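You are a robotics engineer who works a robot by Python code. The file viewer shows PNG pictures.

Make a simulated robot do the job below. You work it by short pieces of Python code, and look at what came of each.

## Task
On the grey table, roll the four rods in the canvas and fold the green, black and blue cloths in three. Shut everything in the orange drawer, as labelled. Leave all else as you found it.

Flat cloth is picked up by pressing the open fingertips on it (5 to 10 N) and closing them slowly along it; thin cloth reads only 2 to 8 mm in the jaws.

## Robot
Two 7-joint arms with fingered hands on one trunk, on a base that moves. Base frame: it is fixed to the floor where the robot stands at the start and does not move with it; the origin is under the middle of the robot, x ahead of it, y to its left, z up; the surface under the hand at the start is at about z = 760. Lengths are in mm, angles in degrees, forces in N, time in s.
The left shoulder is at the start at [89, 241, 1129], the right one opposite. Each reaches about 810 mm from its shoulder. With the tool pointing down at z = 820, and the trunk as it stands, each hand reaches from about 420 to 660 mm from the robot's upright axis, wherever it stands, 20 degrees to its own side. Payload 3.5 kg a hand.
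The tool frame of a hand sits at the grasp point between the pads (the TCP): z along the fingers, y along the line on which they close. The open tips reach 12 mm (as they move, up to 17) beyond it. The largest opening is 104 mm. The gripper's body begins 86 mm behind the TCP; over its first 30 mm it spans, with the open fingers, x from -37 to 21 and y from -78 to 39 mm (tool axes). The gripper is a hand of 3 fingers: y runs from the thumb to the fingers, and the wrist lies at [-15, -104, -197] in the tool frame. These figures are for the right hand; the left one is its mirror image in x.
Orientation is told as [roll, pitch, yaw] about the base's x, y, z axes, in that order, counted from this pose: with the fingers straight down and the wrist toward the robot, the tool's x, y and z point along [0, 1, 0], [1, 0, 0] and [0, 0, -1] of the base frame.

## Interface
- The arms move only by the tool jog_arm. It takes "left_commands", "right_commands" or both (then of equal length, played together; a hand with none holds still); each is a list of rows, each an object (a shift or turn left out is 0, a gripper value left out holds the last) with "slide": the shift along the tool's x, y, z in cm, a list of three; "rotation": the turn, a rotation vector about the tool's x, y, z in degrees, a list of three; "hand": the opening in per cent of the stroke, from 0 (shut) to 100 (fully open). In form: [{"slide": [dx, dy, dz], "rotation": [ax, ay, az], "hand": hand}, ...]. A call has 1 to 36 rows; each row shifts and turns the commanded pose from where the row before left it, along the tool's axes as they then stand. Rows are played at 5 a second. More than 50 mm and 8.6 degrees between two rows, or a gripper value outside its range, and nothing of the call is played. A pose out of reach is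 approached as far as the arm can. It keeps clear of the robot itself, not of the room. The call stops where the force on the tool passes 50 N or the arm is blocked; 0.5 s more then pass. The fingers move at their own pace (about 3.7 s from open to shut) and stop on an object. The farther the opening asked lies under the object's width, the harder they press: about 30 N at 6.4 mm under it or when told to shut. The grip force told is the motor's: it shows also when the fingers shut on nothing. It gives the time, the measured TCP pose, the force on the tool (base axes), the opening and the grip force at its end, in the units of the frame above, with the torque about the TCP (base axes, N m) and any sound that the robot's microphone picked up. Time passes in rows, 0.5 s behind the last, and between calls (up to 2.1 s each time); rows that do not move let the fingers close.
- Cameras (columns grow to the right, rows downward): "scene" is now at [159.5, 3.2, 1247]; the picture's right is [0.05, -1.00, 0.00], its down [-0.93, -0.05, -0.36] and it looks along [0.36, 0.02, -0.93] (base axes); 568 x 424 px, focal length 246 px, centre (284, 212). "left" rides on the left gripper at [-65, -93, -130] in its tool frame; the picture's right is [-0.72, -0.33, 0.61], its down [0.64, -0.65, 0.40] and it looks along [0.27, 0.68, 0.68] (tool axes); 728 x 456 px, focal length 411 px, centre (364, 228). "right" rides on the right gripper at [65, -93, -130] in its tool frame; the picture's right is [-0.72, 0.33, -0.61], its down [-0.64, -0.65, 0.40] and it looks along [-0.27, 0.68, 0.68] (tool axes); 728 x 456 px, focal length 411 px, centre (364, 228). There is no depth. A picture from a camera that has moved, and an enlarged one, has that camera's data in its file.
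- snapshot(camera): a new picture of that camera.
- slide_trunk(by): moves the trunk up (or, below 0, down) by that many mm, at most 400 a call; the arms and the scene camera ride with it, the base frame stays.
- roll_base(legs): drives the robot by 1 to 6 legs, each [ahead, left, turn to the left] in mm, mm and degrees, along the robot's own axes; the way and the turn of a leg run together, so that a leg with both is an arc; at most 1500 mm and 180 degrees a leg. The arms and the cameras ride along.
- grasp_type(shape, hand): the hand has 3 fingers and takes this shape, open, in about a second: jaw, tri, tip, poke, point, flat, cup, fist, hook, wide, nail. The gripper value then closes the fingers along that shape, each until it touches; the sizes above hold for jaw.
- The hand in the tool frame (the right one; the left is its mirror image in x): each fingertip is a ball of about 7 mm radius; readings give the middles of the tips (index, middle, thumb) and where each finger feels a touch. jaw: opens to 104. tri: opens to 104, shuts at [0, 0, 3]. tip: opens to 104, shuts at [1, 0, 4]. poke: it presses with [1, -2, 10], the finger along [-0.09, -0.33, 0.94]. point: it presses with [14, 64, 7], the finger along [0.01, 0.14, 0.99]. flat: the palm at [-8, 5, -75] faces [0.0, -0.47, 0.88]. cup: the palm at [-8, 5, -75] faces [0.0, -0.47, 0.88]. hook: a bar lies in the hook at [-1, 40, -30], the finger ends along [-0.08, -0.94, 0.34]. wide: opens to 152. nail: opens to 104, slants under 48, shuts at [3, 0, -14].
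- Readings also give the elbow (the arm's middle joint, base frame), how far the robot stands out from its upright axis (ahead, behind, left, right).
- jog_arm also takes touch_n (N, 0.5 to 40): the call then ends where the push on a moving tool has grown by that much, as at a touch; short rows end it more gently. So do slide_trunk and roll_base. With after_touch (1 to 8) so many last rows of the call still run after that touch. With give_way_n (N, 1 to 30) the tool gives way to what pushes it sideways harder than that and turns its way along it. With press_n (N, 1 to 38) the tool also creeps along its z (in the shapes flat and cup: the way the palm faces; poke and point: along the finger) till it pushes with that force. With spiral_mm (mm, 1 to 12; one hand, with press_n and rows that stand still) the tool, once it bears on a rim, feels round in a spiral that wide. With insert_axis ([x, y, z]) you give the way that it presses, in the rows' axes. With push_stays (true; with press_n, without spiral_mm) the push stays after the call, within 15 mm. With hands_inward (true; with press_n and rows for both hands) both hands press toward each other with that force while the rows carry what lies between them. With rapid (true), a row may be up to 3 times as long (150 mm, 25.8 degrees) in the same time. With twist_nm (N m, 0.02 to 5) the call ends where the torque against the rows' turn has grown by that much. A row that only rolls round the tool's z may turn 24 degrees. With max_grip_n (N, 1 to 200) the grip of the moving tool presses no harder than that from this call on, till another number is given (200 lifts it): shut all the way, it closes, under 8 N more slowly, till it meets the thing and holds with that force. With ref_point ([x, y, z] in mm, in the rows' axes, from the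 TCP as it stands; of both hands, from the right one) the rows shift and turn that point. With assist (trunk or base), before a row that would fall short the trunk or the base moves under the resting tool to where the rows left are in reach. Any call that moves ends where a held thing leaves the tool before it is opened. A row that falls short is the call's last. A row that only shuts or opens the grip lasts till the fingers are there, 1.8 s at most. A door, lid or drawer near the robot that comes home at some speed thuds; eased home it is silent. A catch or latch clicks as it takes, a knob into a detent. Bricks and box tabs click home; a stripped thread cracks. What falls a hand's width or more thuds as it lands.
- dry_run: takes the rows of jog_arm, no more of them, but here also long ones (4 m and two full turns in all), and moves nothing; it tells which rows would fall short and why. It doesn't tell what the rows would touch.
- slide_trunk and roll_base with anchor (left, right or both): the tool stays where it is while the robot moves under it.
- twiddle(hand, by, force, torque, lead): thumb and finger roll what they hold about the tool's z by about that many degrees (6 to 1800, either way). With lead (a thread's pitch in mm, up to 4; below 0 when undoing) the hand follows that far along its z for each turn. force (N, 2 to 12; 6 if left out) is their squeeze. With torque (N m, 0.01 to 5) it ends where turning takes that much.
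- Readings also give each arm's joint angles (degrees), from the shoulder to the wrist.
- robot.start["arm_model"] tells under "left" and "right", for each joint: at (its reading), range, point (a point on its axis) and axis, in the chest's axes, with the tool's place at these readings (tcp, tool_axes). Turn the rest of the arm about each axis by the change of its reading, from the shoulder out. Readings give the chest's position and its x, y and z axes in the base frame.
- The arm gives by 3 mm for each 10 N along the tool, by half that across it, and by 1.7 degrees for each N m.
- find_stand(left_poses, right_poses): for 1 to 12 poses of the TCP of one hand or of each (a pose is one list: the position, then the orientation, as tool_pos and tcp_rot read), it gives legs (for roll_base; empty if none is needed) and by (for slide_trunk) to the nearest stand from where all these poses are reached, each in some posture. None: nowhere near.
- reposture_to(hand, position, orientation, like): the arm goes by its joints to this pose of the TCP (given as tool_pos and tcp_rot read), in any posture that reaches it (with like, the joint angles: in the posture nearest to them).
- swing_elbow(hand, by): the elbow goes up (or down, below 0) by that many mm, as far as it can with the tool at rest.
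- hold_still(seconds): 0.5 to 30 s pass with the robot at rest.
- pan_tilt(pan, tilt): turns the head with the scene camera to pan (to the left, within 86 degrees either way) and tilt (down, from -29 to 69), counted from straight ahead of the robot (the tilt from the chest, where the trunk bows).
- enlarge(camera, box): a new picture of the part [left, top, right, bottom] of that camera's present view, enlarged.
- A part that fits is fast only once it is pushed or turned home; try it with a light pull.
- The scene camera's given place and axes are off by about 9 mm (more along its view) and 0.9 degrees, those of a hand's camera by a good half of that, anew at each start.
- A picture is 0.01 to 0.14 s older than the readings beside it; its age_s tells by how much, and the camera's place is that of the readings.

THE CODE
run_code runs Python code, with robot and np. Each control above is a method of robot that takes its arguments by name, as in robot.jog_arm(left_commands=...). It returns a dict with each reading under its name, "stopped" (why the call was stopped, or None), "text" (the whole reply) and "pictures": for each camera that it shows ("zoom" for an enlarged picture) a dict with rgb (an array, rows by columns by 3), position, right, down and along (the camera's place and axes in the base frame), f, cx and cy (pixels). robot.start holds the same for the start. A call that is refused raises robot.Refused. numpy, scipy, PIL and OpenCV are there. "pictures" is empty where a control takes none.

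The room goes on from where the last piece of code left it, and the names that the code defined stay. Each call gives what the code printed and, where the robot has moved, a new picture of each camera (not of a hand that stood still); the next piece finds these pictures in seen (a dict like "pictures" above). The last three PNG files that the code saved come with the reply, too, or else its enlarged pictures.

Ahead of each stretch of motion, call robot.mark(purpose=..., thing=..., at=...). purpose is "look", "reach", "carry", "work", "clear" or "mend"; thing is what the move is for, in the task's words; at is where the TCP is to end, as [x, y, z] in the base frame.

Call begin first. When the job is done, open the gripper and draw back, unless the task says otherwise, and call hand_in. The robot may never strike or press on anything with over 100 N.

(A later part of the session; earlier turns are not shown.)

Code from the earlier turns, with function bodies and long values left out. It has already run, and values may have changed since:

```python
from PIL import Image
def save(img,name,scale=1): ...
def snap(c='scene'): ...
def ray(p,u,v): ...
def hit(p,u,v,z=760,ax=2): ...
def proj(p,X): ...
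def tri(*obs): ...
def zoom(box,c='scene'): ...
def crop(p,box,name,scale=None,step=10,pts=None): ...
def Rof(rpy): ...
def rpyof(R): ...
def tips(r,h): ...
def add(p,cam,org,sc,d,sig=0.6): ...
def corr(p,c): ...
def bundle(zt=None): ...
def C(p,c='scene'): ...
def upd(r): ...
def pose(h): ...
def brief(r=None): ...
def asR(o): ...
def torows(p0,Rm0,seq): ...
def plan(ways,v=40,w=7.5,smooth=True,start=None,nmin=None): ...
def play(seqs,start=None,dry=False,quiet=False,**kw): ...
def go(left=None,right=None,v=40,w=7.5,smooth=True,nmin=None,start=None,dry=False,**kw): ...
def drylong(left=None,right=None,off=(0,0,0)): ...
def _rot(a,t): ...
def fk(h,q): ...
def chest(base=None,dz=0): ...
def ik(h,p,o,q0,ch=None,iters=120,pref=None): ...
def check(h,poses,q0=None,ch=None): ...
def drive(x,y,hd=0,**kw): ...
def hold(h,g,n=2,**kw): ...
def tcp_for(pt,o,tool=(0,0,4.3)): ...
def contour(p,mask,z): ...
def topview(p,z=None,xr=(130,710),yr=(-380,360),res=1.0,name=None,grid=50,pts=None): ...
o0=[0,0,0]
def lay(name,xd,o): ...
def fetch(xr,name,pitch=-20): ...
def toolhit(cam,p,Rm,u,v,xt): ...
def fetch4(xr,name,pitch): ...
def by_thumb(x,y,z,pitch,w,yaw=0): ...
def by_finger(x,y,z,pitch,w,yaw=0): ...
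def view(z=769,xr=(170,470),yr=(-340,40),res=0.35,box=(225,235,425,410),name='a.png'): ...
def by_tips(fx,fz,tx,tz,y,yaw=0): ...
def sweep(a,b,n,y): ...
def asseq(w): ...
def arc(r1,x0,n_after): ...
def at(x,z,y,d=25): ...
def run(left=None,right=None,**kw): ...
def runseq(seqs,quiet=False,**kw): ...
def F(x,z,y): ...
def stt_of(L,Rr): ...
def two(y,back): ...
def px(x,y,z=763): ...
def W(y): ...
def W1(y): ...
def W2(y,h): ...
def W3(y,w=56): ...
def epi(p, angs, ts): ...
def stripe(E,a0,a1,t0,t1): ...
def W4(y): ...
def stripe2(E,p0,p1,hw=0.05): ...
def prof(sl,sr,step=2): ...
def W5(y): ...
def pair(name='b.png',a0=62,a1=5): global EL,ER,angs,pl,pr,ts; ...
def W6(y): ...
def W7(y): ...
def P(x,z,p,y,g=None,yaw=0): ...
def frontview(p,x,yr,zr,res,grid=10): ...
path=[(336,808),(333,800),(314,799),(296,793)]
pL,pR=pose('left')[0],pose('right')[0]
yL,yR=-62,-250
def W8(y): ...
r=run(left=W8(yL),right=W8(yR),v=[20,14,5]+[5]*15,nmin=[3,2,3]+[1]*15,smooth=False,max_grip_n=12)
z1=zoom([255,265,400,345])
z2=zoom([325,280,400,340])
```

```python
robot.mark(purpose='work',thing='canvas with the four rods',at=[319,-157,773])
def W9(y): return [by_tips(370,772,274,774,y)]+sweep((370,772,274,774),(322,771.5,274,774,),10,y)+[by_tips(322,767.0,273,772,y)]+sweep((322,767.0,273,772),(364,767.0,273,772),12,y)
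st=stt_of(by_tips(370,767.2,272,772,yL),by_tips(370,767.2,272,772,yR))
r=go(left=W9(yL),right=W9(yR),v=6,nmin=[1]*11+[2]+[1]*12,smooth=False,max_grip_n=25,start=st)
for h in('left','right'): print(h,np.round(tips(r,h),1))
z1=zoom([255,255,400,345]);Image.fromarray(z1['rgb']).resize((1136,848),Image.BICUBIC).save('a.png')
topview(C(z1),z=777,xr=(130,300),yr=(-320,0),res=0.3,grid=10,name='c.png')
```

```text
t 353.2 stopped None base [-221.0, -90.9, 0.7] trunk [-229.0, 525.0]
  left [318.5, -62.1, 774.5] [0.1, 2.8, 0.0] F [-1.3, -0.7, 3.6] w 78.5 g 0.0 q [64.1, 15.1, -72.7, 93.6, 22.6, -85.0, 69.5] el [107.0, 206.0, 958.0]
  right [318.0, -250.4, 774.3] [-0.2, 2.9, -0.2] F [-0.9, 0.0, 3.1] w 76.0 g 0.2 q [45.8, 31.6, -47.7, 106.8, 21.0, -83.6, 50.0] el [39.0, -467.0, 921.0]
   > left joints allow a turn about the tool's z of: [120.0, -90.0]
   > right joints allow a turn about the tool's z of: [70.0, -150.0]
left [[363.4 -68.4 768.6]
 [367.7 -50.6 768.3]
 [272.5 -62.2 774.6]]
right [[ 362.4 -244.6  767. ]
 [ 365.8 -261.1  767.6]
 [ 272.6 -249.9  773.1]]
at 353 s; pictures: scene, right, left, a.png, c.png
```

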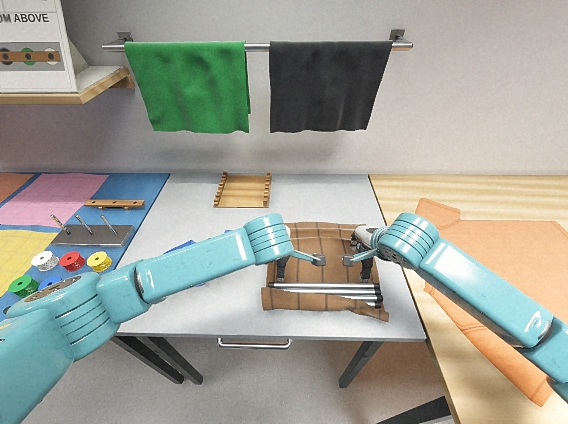

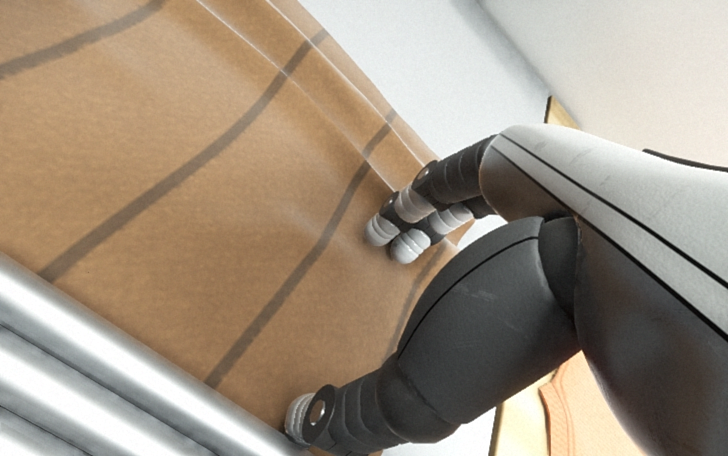

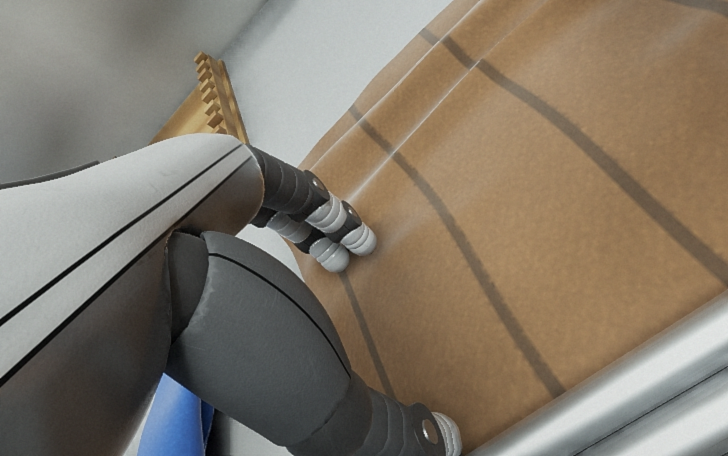

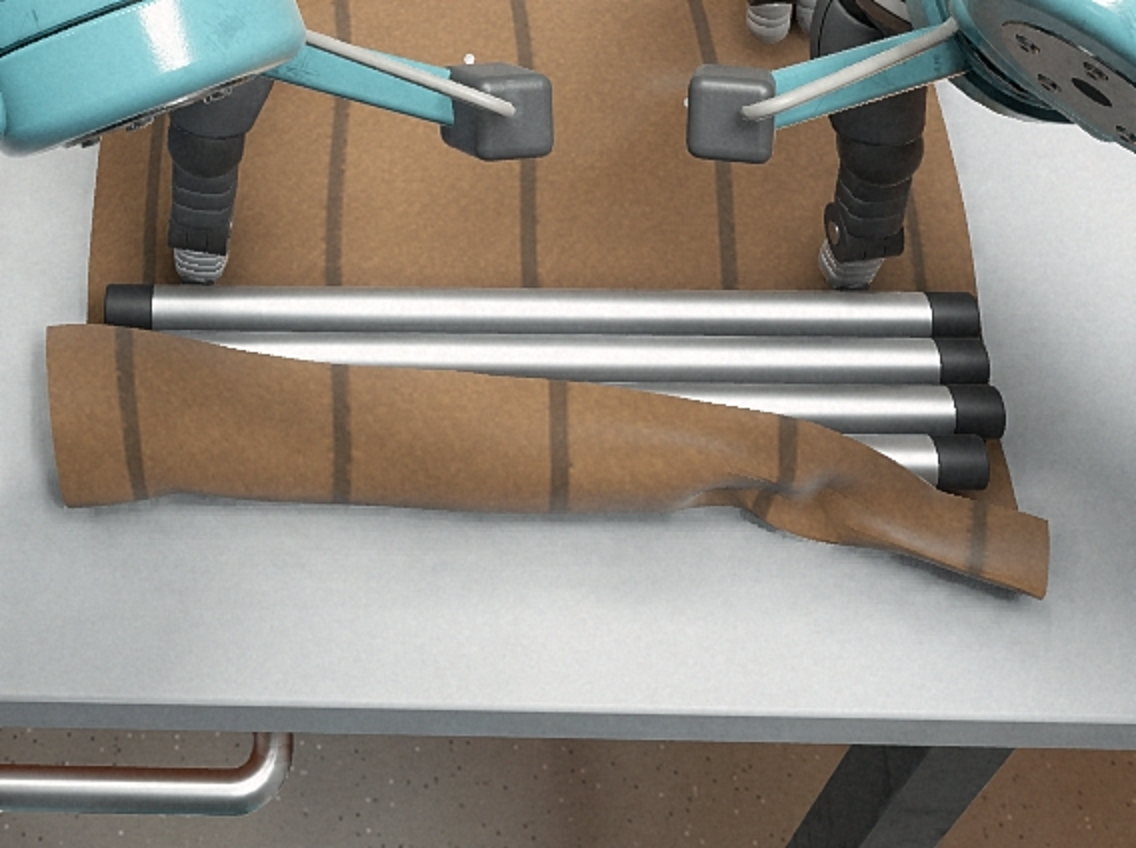

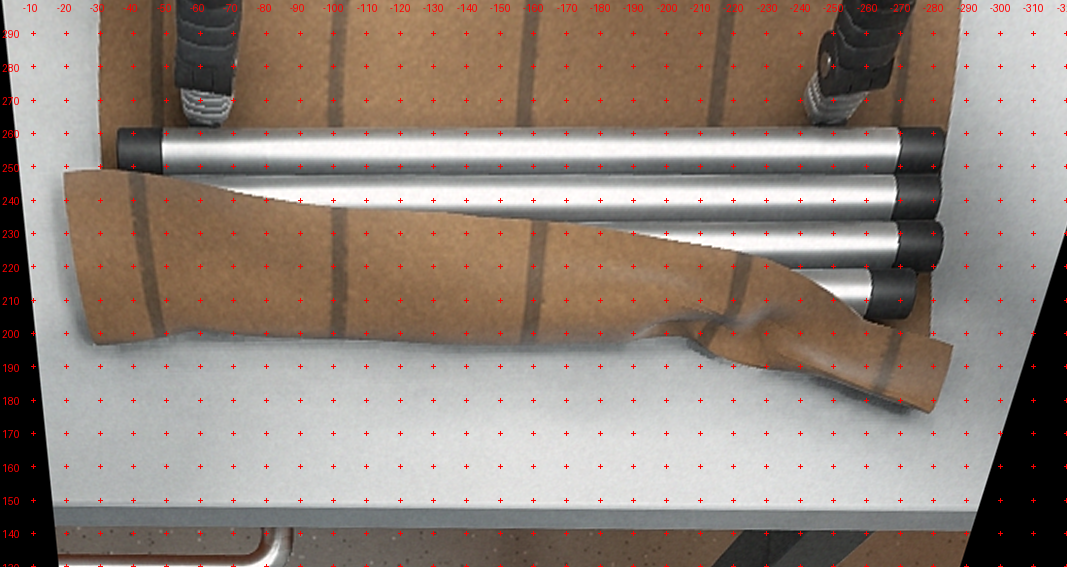

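```python
robot.mark(purpose='reach',thing='far end of the canvas',at=[415,-157,792])
st=stt_of(by_tips(364,767,273,772,yL),by_tips(364,767,273,772,yR))
Lw=[by_tips(367,778,277,781,yL),at(365,797,yL,70),at(410,790,yL,70)]
Rw=[by_tips(367,778,277,781,yR),at(368,797,yR,70),at(417,790,yR+4,70)]
r=go(left=Lw,right=Rw,v=[8,22,20],nmin=[1,2,3],start=st,max_grip_n=12)
for h in('left','right'): print(h,np.round(tips(r,h),1))
pl=C(snap('left'),'left');pr=C(snap('right'),'right')
a=topview(pl,z=763,xr=(340,500),yr=(-340,40),res=0.5,grid=20)
b=topview(pr,z=763,xr=(340,500),yr=(-340,40),res=0.5,grid=20)
Image.fromarray(np.hstack([np.array(a),np.array(b)])).save('c.png')
zs=view(z=768.5,xr=(160,490),box=(245,205,415,335))
drylong(left=[([440,yL,772],o0)],right=[([440,yR,772],o0)])
for x in (170,150): drylong(left=[([300,yL,830],o0),([x,yL,790],[0,-25,0])],right=[([300,yR,830],o0),([x,yR,790],[0,-25,0])])
```

```text
t 355.1 stopped None base [-221.0, -90.9, 0.7] trunk [-229.0, 525.0]
  left [410.0, -61.0, 793.1] [0.2, -0.3, -0.1] F [-0.8, 0.2, -0.3] w 54.9 g 0.2 q [71.2, 8.7, -70.3, 72.1, 25.5, -73.6, 60.4] el [131.0, 173.0, 989.0]
  right [416.6, -246.2, 793.7] [-0.2, -0.4, -0.2] F [0.0, 0.5, 0.0] w 54.9 g 0.1 q [56.9, 22.9, -46.7, 84.4, 22.1, -74.9, 41.4] el [89.0, -425.0, 945.0]
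   > left joints allow a turn about the tool's z of: [80.0, -60.0]
   > right joints allow a turn about the tool's z of: [90.0, -90.0]
left [[444.6 -66.6 788.5]
 [444.  -49.1 789.1]
 [375.1 -60.9 789.4]]
right [[ 451.4 -239.9  789.3]
 [ 451.5 -257.6  789.5]
 [ 379.9 -246.3  790.1]]
every row is in reach
left fingertips at the last pose, as now bent (base frame): [[475.0, -68.0, 767.0], [474.0, -51.0, 767.0], [405.0, -62.0, 768.0]]
right fingertips at the last pose, as now bent (base frame): [[475.0, -244.0, 767.0], [475.0, -261.0, 767.0], [404.0, -250.0, 768.0]]
left hand would fall short: row 2 (row 2: the arm would meet the robot's body; short by 13.0 mm and 2.0 degrees; the last pose is in reach with the trunk moved by 50.0 mm; with assist the robot looks for a place from which the rows are in reach)
left fingertips at the last pose, as now bent (base frame): [[203.0, -69.0, 800.0], [202.0, -52.0, 800.0], [139.0, -63.0, 772.0]]
right fingertips at the last pose, as now bent (base frame): [[204.0, -244.0, 801.0], [204.0, -261.0, 801.0], [139.0, -250.0, 772.0]]
left hand would fall short: row 2 (row 2: the arm would meet the robot's body; short by 31.0 mm and 5.0 degrees; the last pose is in reach with the trunk moved by 50.0 mm; with assist the robot looks for a place from which the rows are in reach)
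left fingertips at the last pose, as now bent (base frame): [[183.0, -69.0, 800.0], [182.0, -52.0, 800.0], [119.0, -63.0, 772.0]]
right fingertips at the last pose, as now bent (base frame): [[184.0, -244.0, 801.0], [184.0, -261.0, 801.0], [119.0, -250.0, 772.0]]
at 355 s; pictures: scene, right, left, c.png, a.png
```

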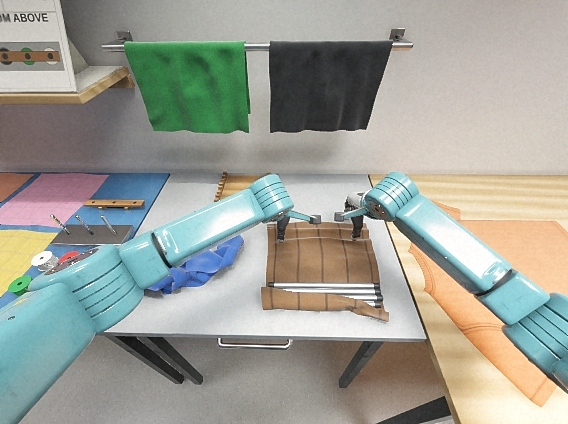

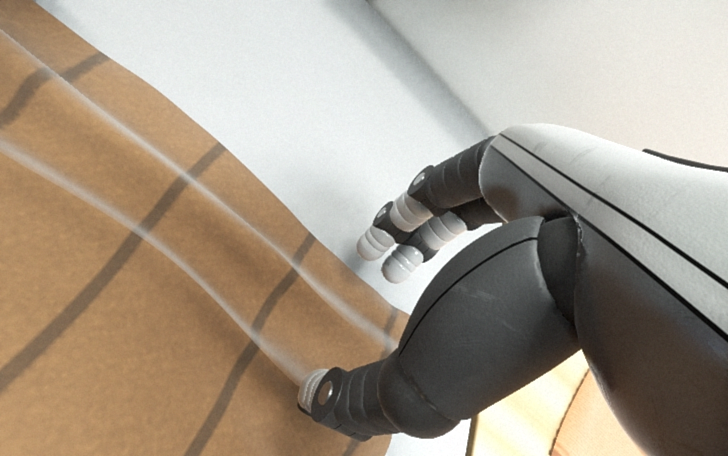

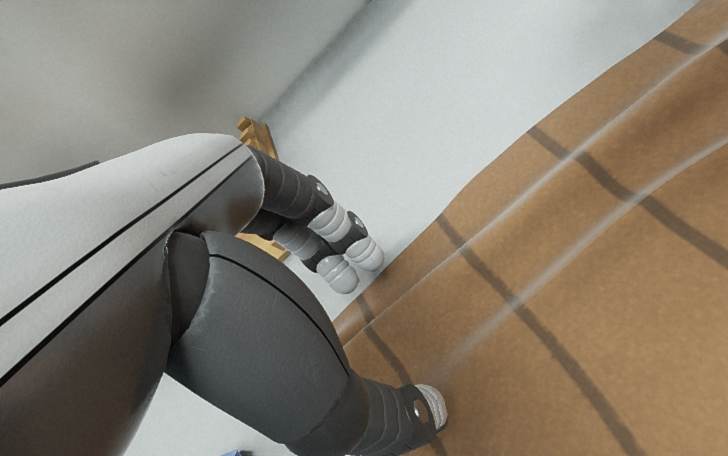

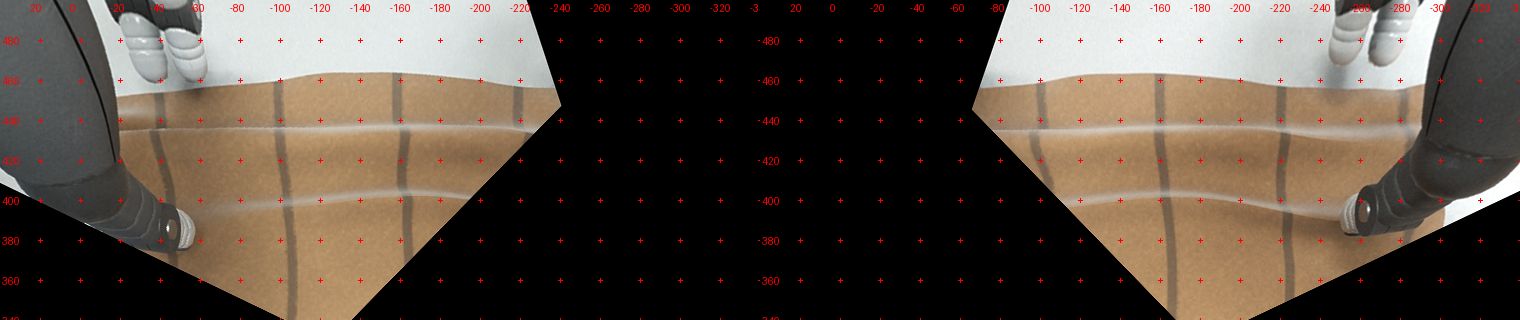

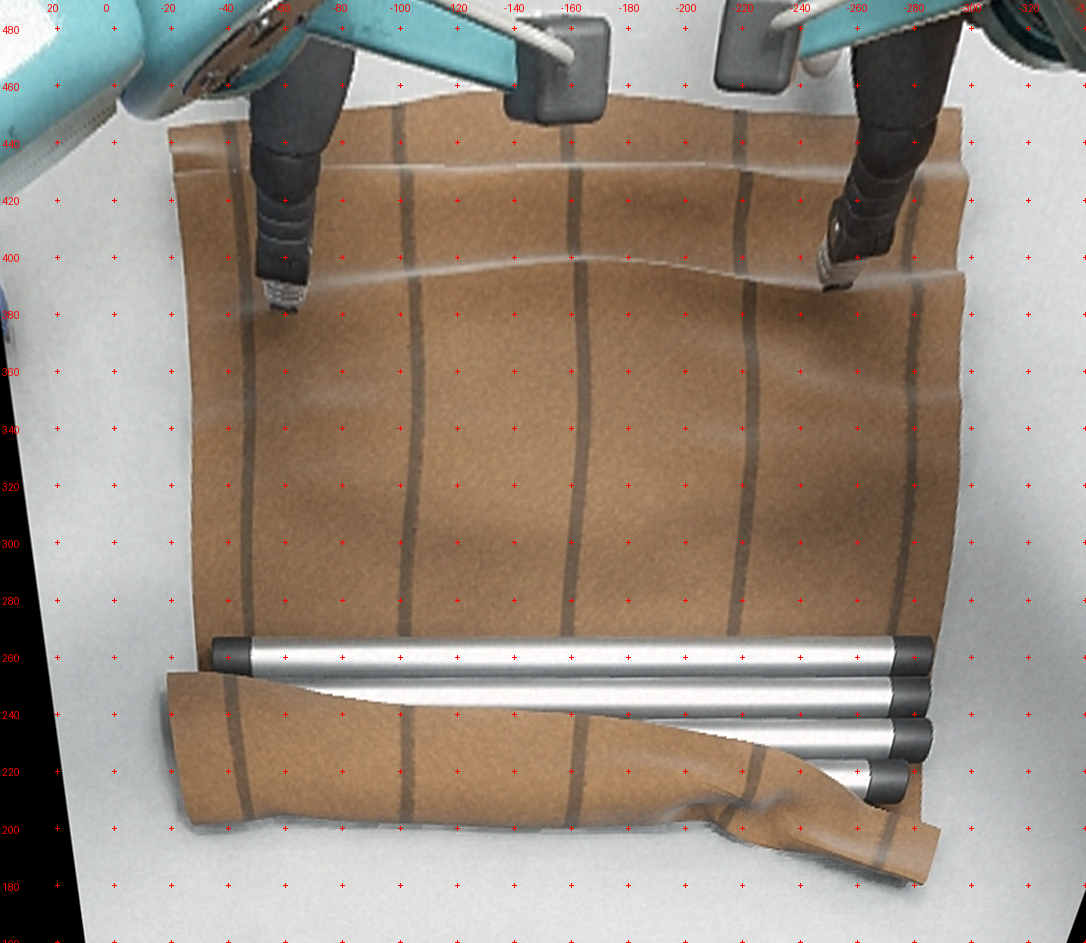

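```python
robot.mark(purpose='reach',thing='far end of the canvas',at=[440,-155,772])
yL,yR=-62,-248
r=run(left=[at(422,779,yL,50),at(422.5,769.5,yL,50)],right=[at(423,779,yR,50),at(423.5,769.5,yR,50)],v=[8,5],nmin=[4,2],quiet=True)
def pinch(hs,w0,step=4.0,press=8,keep=0.0,pre=2,grip=12):
    """press and close; keep=+1: fingers stay, -1: thumb stays"""
    n=int(np.ceil(w0/step));rows=[{} for _ in range(pre)]
    for k in range(1,n+1): rows.append({'slide':[0,keep*w0/n/20,0],'hand':float(w0*(1-k/n)/104*100)})
    rows+=[{},{}]
    return upd(robot.jog_arm(**{h+'_commands':rows for h in hs},press_n=press,max_grip_n=grip))
r=pinch(['left','right'],35,step=3.9,keep=1);brief(r)
for h in('left','right'): print(h,np.round(tips(r,h),1))
```

```text
t 359.9 stopped None base [-220.9, -90.9, 0.7] trunk [-229.0, 525.0]
  left [439.2, -63.1, 770.4] [-0.3, -1.0, 0.2] F [-1.6, 0.1, 8.6] w 10.1 g 12.2 q [71.5, 3.5, -69.9, 57.8, 25.0, -64.4, 56.9] el [132.0, 146.0, 990.0]
  right [440.6, -247.2, 770.1] [0.2, -0.9, 0.2] F [-1.6, -0.1, 8.0] w 11.0 g 11.7 q [58.6, 20.2, -48.3, 73.7, 22.6, -66.7, 39.3] el [97.0, -411.0, 949.0]
   > left_mean force: [-2.07, -0.2, 8.73]
   > right_mean force: [-1.8, 0.11, 8.28]
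   > left joints allow a turn about the tool's z of: [60.0, -40.0]
   > right joints allow a turn about the tool's z of: [70.0, -70.0]
left [[446.9 -68.9 768.5]
 [446.9 -52.1 768.3]
 [433.  -63.2 769.3]]
right [[ 448.4 -241.4  768.2]
 [ 449.5 -258.4  767.9]
 [ 434.3 -246.3  770.5]]
at 360 s; pictures: scene, right, left
```

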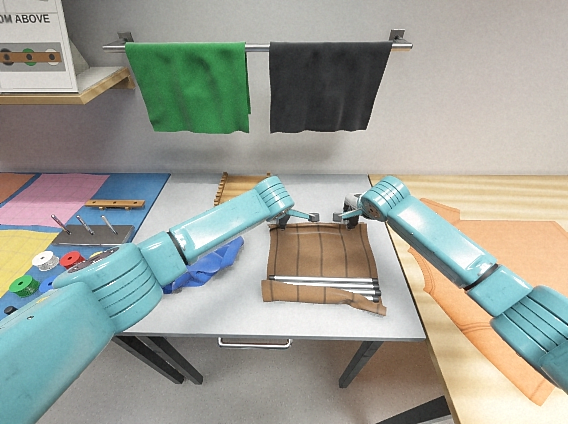

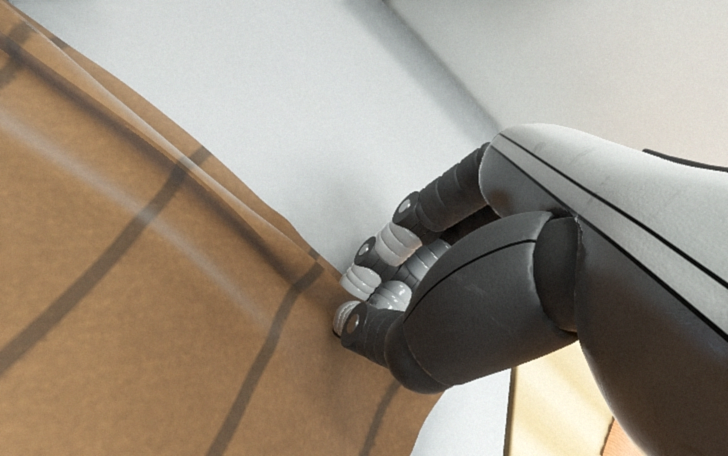

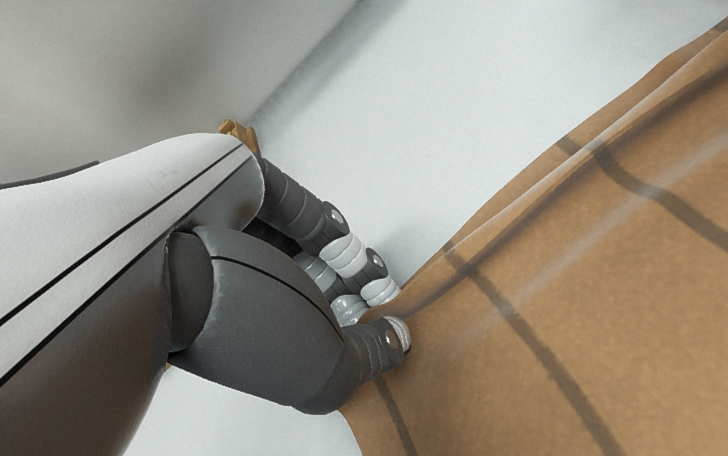

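```python
robot.mark(purpose='work',thing='far end of the canvas over the rods',at=[400,-155,835])
pL,pR=pose('left')[0],pose('right')[0]
r=run(left=[([438,yL,785],[0,-2,0],None),([425,yL,812],[0,-5,0],None),([400,yL,835],[0,-10,0],None)],right=[([439,yR,785],[0,-2,0],None),([426,yR,812],[0,-5,0],None),([401,yR,835],[0,-10,0],None)],v=[6,10,12],max_grip_n=12)
zs=view(z=768.5,xr=(160,490),box=(245,205,415,335))
```

```text
t 362.2 stopped None base [-221.0, -90.9, 0.7] trunk [-229.0, 525.0]
  left [400.6, -61.3, 830.3] [0.1, -9.6, 0.1] F [-0.3, -1.3, 0.1] w 7.2 g 11.7 q [69.5, 12.7, -70.2, 85.9, 15.9, -78.2, 66.3] el [125.0, 194.0, 982.0]
  right [400.9, -248.0, 829.1] [0.1, -9.5, -0.2] F [-0.2, 1.6, -0.2] w 6.3 g 11.7 q [52.8, 28.1, -46.3, 99.0, 15.5, -75.6, 47.4] el [69.0, -451.0, 938.0]
   > left joints allow a turn about the tool's z of: [110.0, -80.0]
   > right joints allow a turn about the tool's z of: [120.0, -120.0]
at 362 s; pictures: scene, right, left, a.png
```

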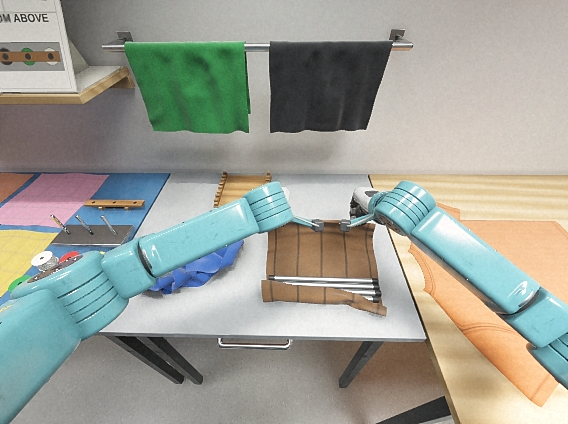

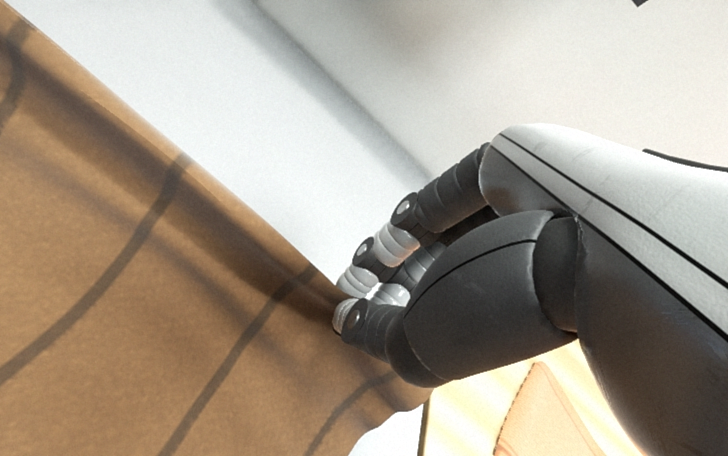

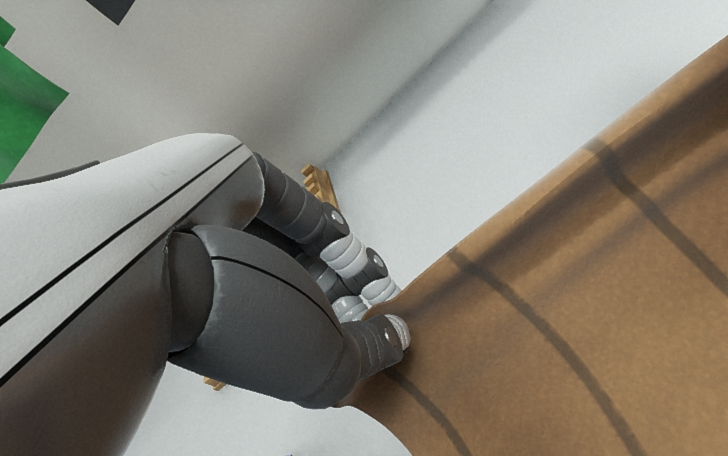

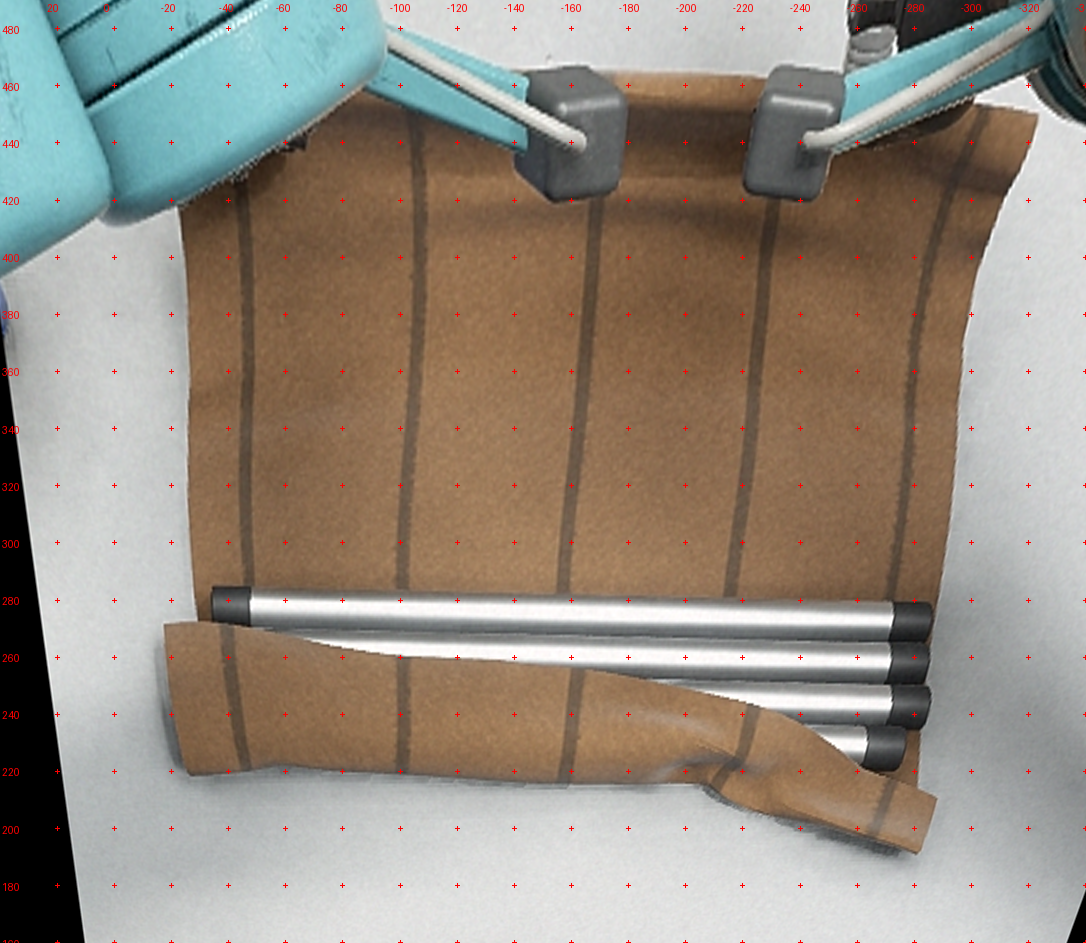

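```python
robot.mark(purpose='work',thing='far end of the canvas over the rods',at=[150,-155,805])
def W10(y): return [([345,y,858],[0,-14,0],None),([285,y,860],[0,-18,0],None),([235,y,838],[0,-22,0],None),([212,y,812],[0,-25,0],None)]
r=run(left=W10(yL),right=W10(yR),v=14,max_grip_n=12,quiet=True)
r=drive(-285,-91,0.7);brief(r)
zs=view(z=777,xr=(100,400),box=(245,205,415,335))
```

```text
t 367.1 stopped None base [-289.0, -86.8, 0.3] trunk [-229.0, 525.0]
  left [147.5, -62.9, 811.8] [-0.1, -25.1, -0.2] F [-0.5, -1.3, -1.0] w 7.2 g 11.6 q [55.6, 20.1, -92.1, 124.9, -18.8, -104.0, 86.9] el [5.0, 230.0, 921.0]
  right [147.6, -248.9, 812.0] [0.1, -25.3, -0.1] F [-0.5, 1.4, -0.6] w 3.2 g 11.4 q [22.2, 44.0, -56.9, 139.3, -25.0, -80.4, 69.4] el [-134.0, -521.0, 905.0]
at 367 s; pictures: scene, right, left, a.png
```

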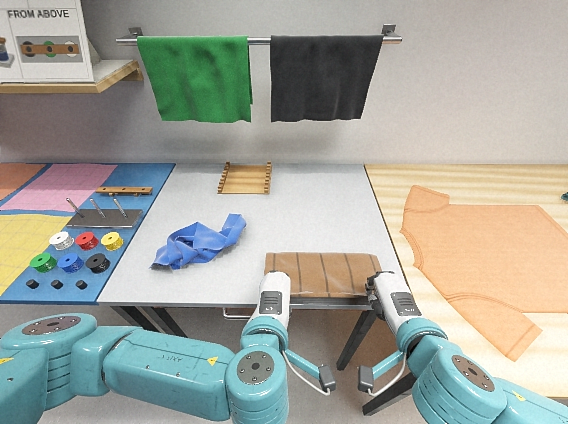

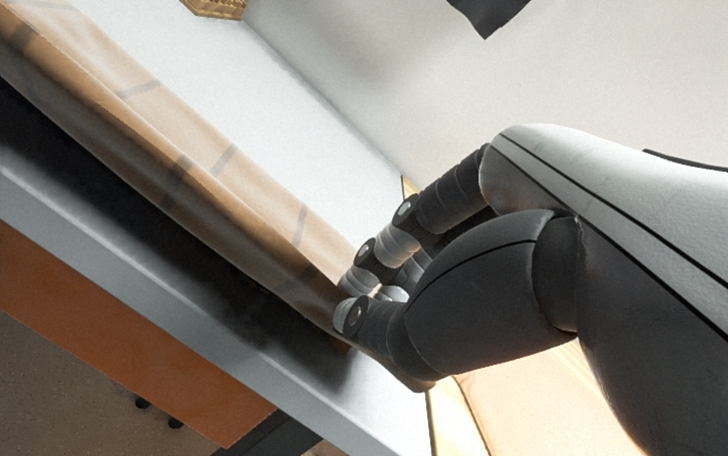

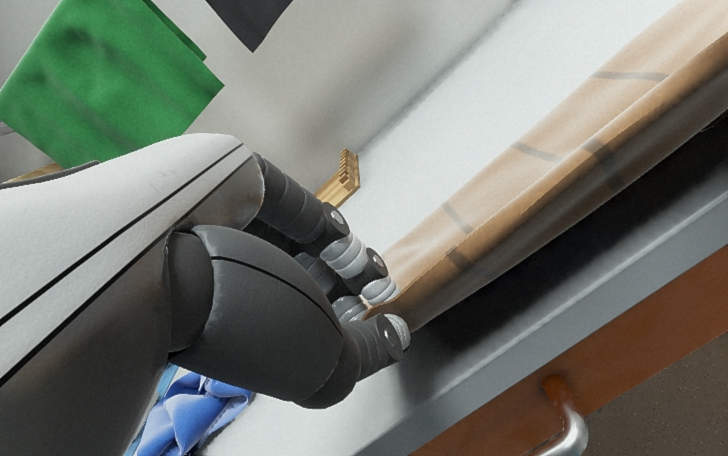

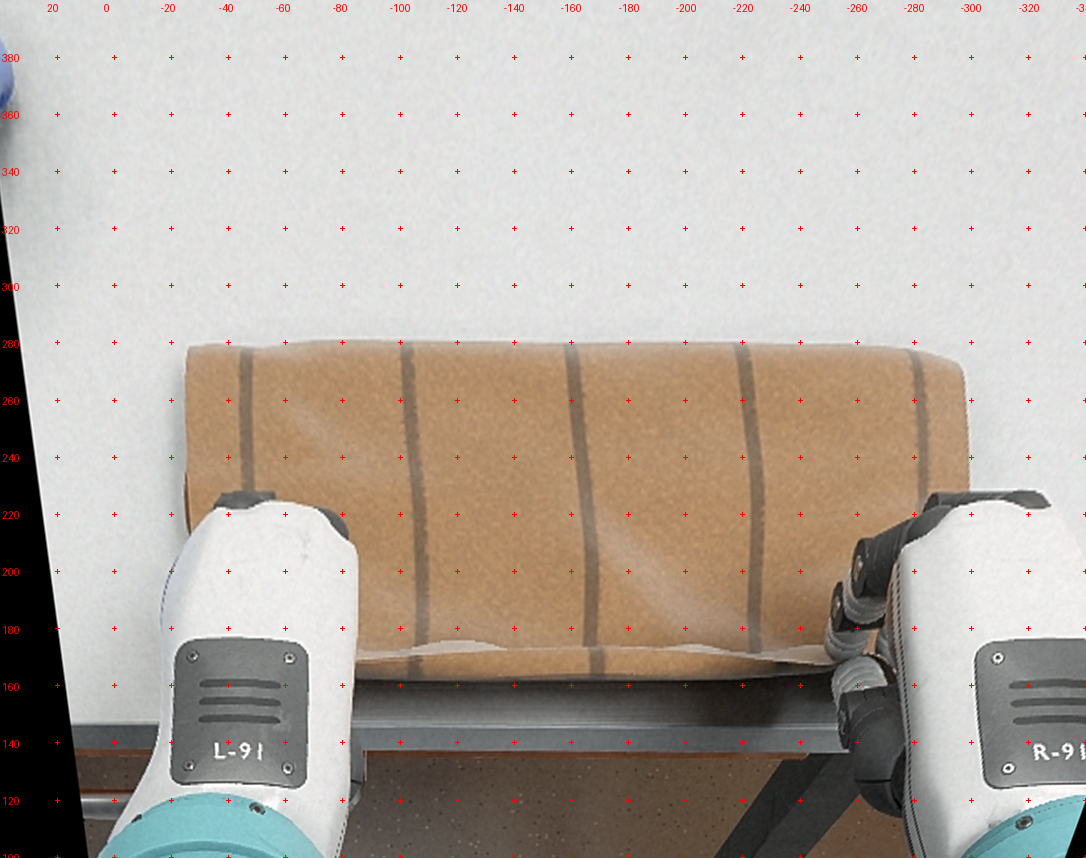

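```python
robot.mark(purpose='work',thing='far end of the canvas over the rods',at=[142,-155,784])
def W11(y): return [([141,y,783],[0,-25,0],None),([141,y,783],[0,-25,0],20),([137,y,806],[0,-15,0],20),at(185,812,y,35),at(221,800,y,35)]
r=run(left=W11(yL),right=W11(yR),v=[9,5,10,22,14],nmin=[3,4,2,2,2],max_grip_n=12)
zs=view(z=777,xr=(100,340),box=(245,215,405,335));pair(a0=62,a1=5)
```

```text
t 370.5 stopped None base [-289.3, -86.8, 0.3] trunk [-229.0, 525.0]
  left [221.8, -62.4, 803.5] [0.0, -1.0, -0.1] F [-0.9, -0.1, -0.2] w 22.0 g 0.1 q [62.2, 17.3, -72.0, 106.3, 17.9, -93.3, 72.7] el [36.0, 217.0, 951.0]
  right [221.4, -248.1, 803.2] [-0.2, -1.0, 0.0] F [-0.2, -0.2, 0.0] w 21.9 g 0.0 q [42.2, 34.1, -46.3, 119.3, 17.1, -89.2, 53.0] el [-43.0, -480.0, 917.0]
   > left joints allow a turn about the tool's z of: [170.0, -120.0]
   > right joints allow a turn about the tool's z of: [40.0, -220.0]
[ 133.4 -125.3  932.6] [ 127.  -182.1  930.1]
at 371 s; pictures: scene, right, left, a.png, b.png
```

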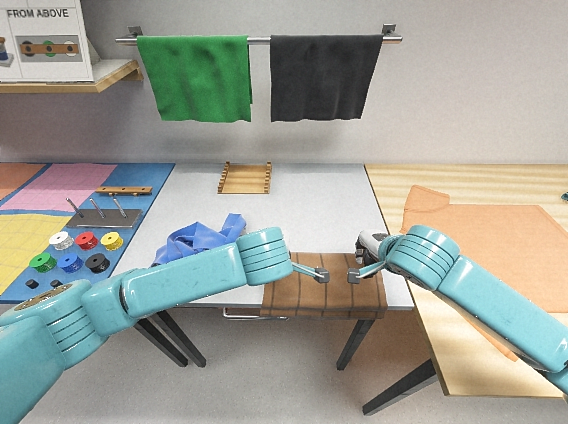

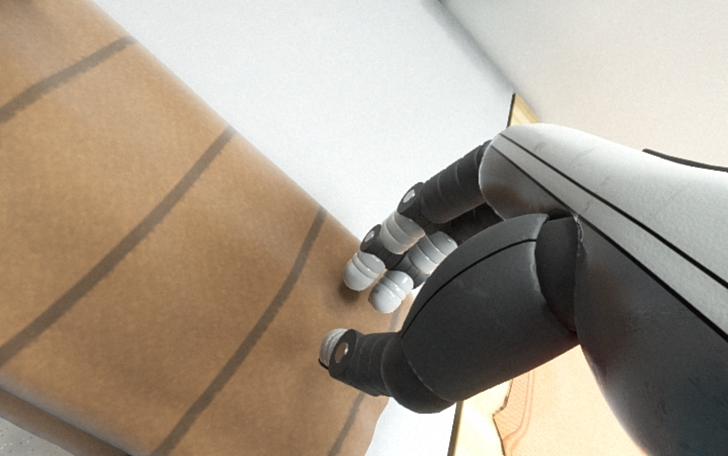

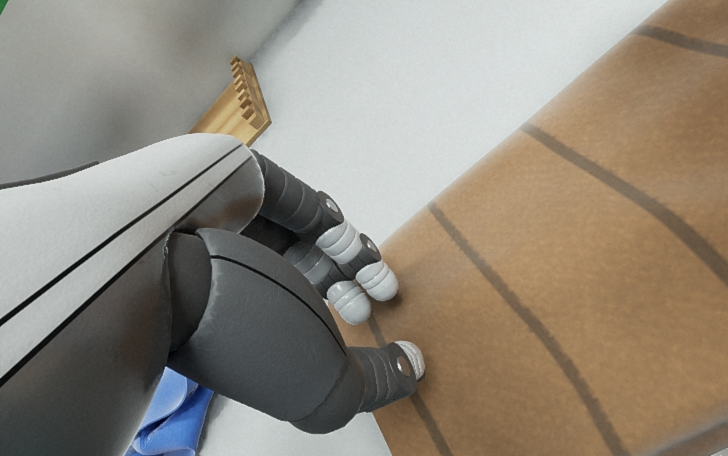

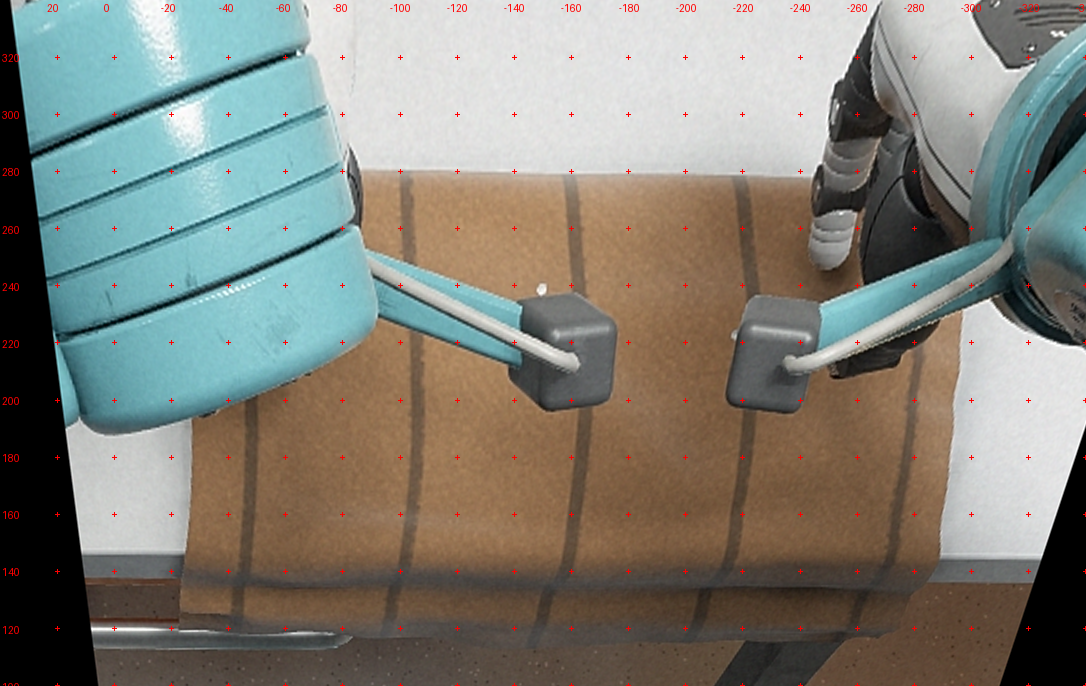

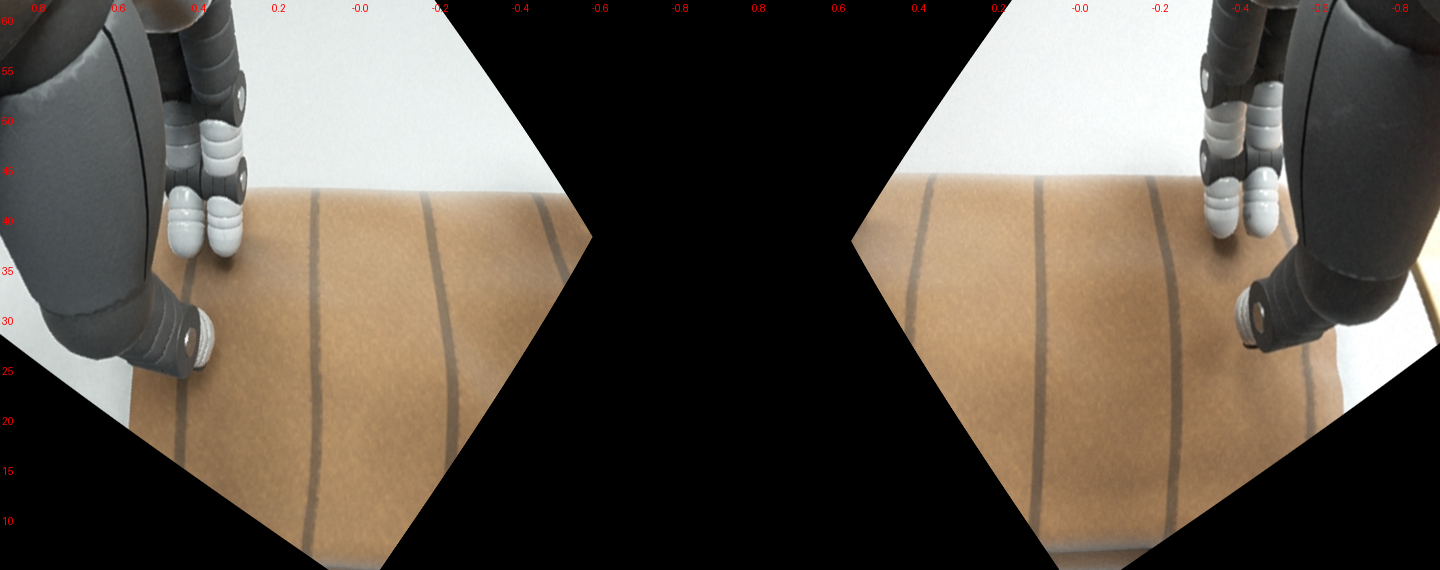

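```python
robot.mark(purpose='work',thing='canvas roll',at=[352,-148,788])
yL,yR=-60,-236
def stroke(x0,x1,z0,z1,zup=800,d=35):
    f=lambda y:[at(x0,zup,y,d),at(x0,z0,y,d),at(x1,z1,y,d)]
    return f(yL),f(yR)
Lw,Rw=stroke(216,350,783,784.3,796)
r=run(left=Lw,right=Rw,v=[12,5,7],smooth=False)
for h in('left','right'): print(h,np.round(tips(r,h),1))
zs=view(z=777,xr=(180,420),box=(245,205,405,325));pair(a0=62,a1=5)
```

```text
t 376.0 stopped None base [-289.3, -86.8, 0.2] trunk [-229.0, 525.0]
  left [350.0, -60.0, 787.7] [0.0, -0.9, -0.2] F [-1.0, -0.1, 2.9] w 19.9 g 0.1 q [69.6, 8.2, -68.4, 70.7, 23.5, -72.2, 58.9] el [63.0, 170.0, 982.0]
  right [350.3, -235.6, 787.8] [0.1, -0.8, 0.0] F [-0.7, -0.5, 1.5] w 19.8 g 0.0 q [56.0, 21.3, -46.8, 83.8, 20.5, -74.1, 41.9] el [22.0, -418.0, 941.0]
   > left joints allow a turn about the tool's z of: [80.0, -50.0]
   > right joints allow a turn about the tool's z of: [80.0, -90.0]
left [[366.7 -65.9 784.5]
 [367.1 -49.1 783.2]
 [332.5 -59.6 784.6]]
right [[ 367.5 -230.1  784.4]
 [ 367.9 -246.7  784.2]
 [ 332.1 -235.4  785.1]]
[ 262.4 -122.7  917.1] [ 256.9 -170.5  915.4]
at 376 s; pictures: scene, right, left, a.png, b.png
```

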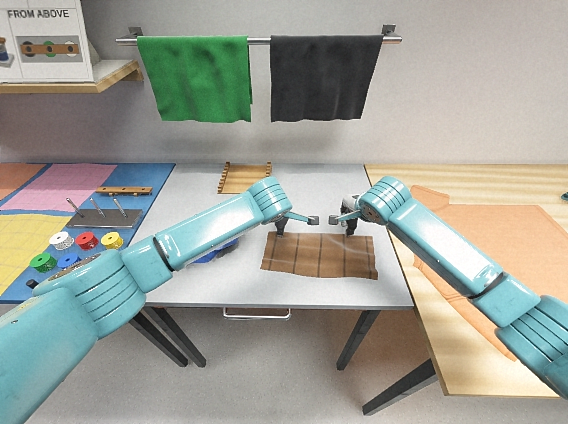

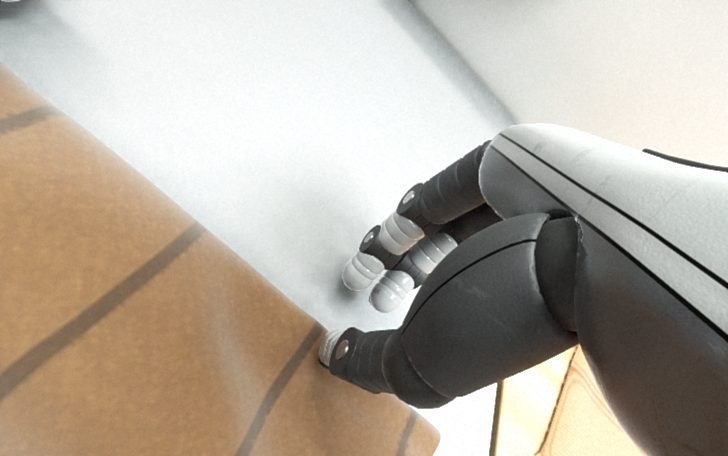

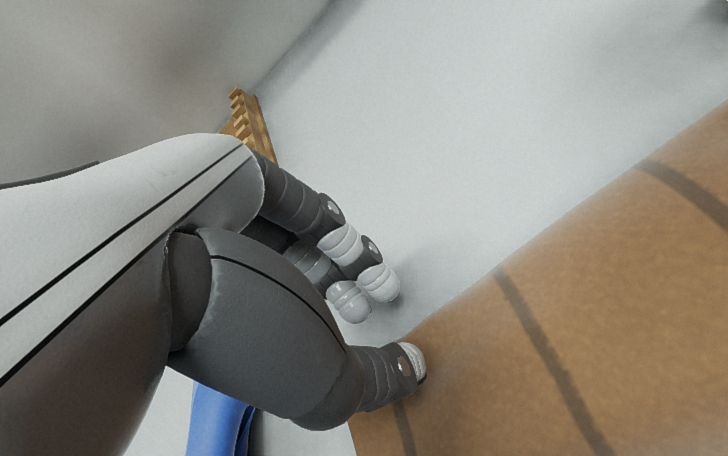

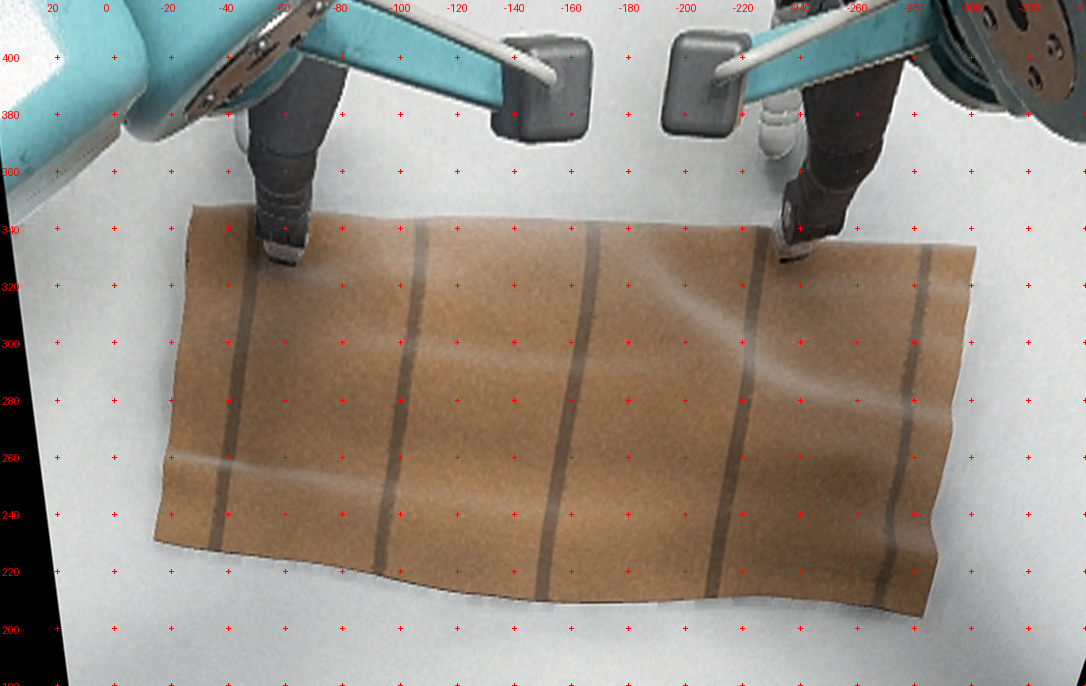

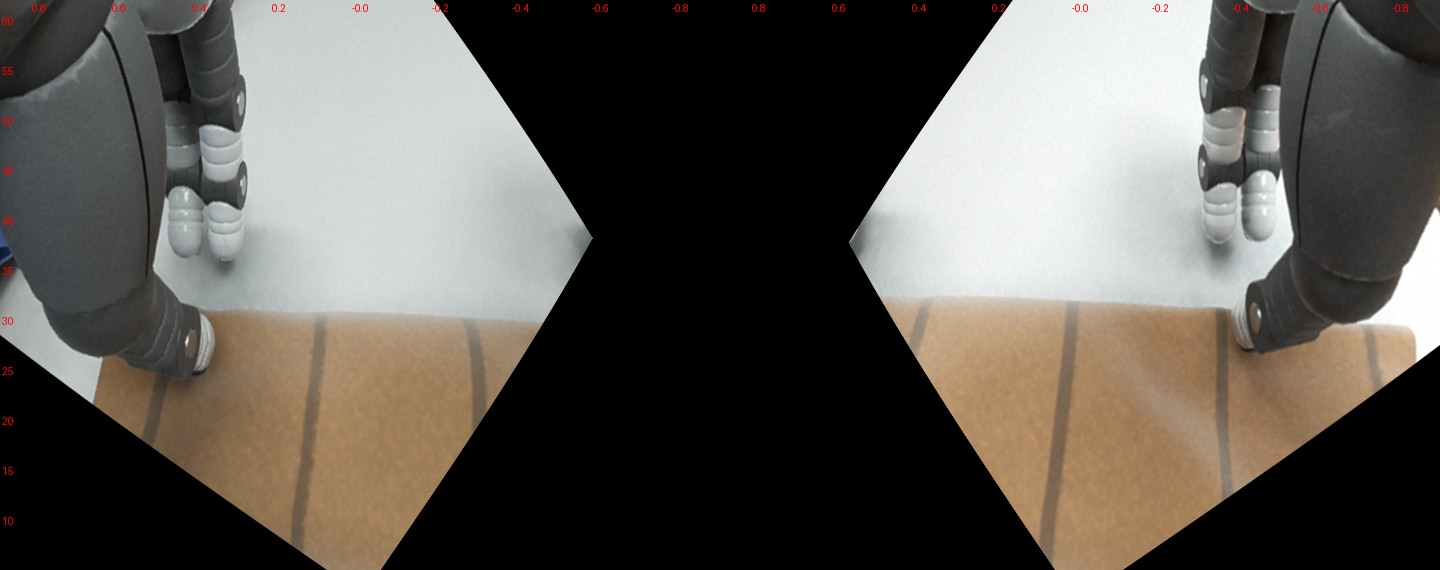

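```python
robot.mark(purpose='work',thing='canvas roll',at=[285,-148,775])
Lw=[by_thumb(340,yL,791,0,20),by_thumb(363,yL,787,0,20),by_thumb(363,yL,770,0,20),by_thumb(268,yL,770,0,20),by_thumb(272,yL,802,0,20),at(205,801,yL,35)]
Rw=[by_thumb(338,yR,791,0,20),by_thumb(354,yR,787,0,20),by_thumb(354,yR,770,0,20),by_thumb(268,yR,770,0,20),by_thumb(272,yR,802,0,20),at(205,801,yR,35)]
go(left=Lw,right=Rw,v=[10,12,8,10,12,22],dry=True,smooth=False)
r=run(left=Lw,right=Rw,v=[10,12,8,10,12,22],smooth=False)
zs=view(z=777,xr=(100,340),box=(245,215,405,335));pair(a0=62,a1=5)
```

```text
22 rows: every row is in reach
left fingertips at the last pose, as now bent (base frame): [[223.0, -66.0, 799.0], [223.0, -49.0, 799.0], [188.0, -60.0, 800.0]]
right fingertips at the last pose, as now bent (base frame): [[223.0, -230.0, 799.0], [223.0, -247.0, 799.0], [188.0, -236.0, 799.0]]
t 380.9 stopped None base [-289.3, -86.8, 0.3] trunk [-229.0, 525.0]
  left [205.3, -60.0, 803.3] [-0.2, -0.9, 0.4] F [-0.4, 0.7, -0.6] w 20.5 g 0.1 q [60.5, 18.1, -72.1, 109.9, 16.7, -95.7, 74.1] el [29.0, 221.0, 946.0]
  right [205.1, -236.7, 803.0] [0.1, -1.0, 0.0] F [-0.3, -0.2, -0.3] w 20.7 g 0.1 q [41.1, 33.5, -47.7, 122.2, 15.3, -91.3, 55.2] el [-46.0, -477.0, 913.0]
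   > left joints allow a turn about the tool's z of: [220.0, -30.0]
   > right joints allow a turn about the tool's z of: [30.0, -230.0]
[ 118.3 -123.3  933.1] [ 111.2 -171.5  930.3]
at 381 s; pictures: scene, right, left, a.png, b.png
```

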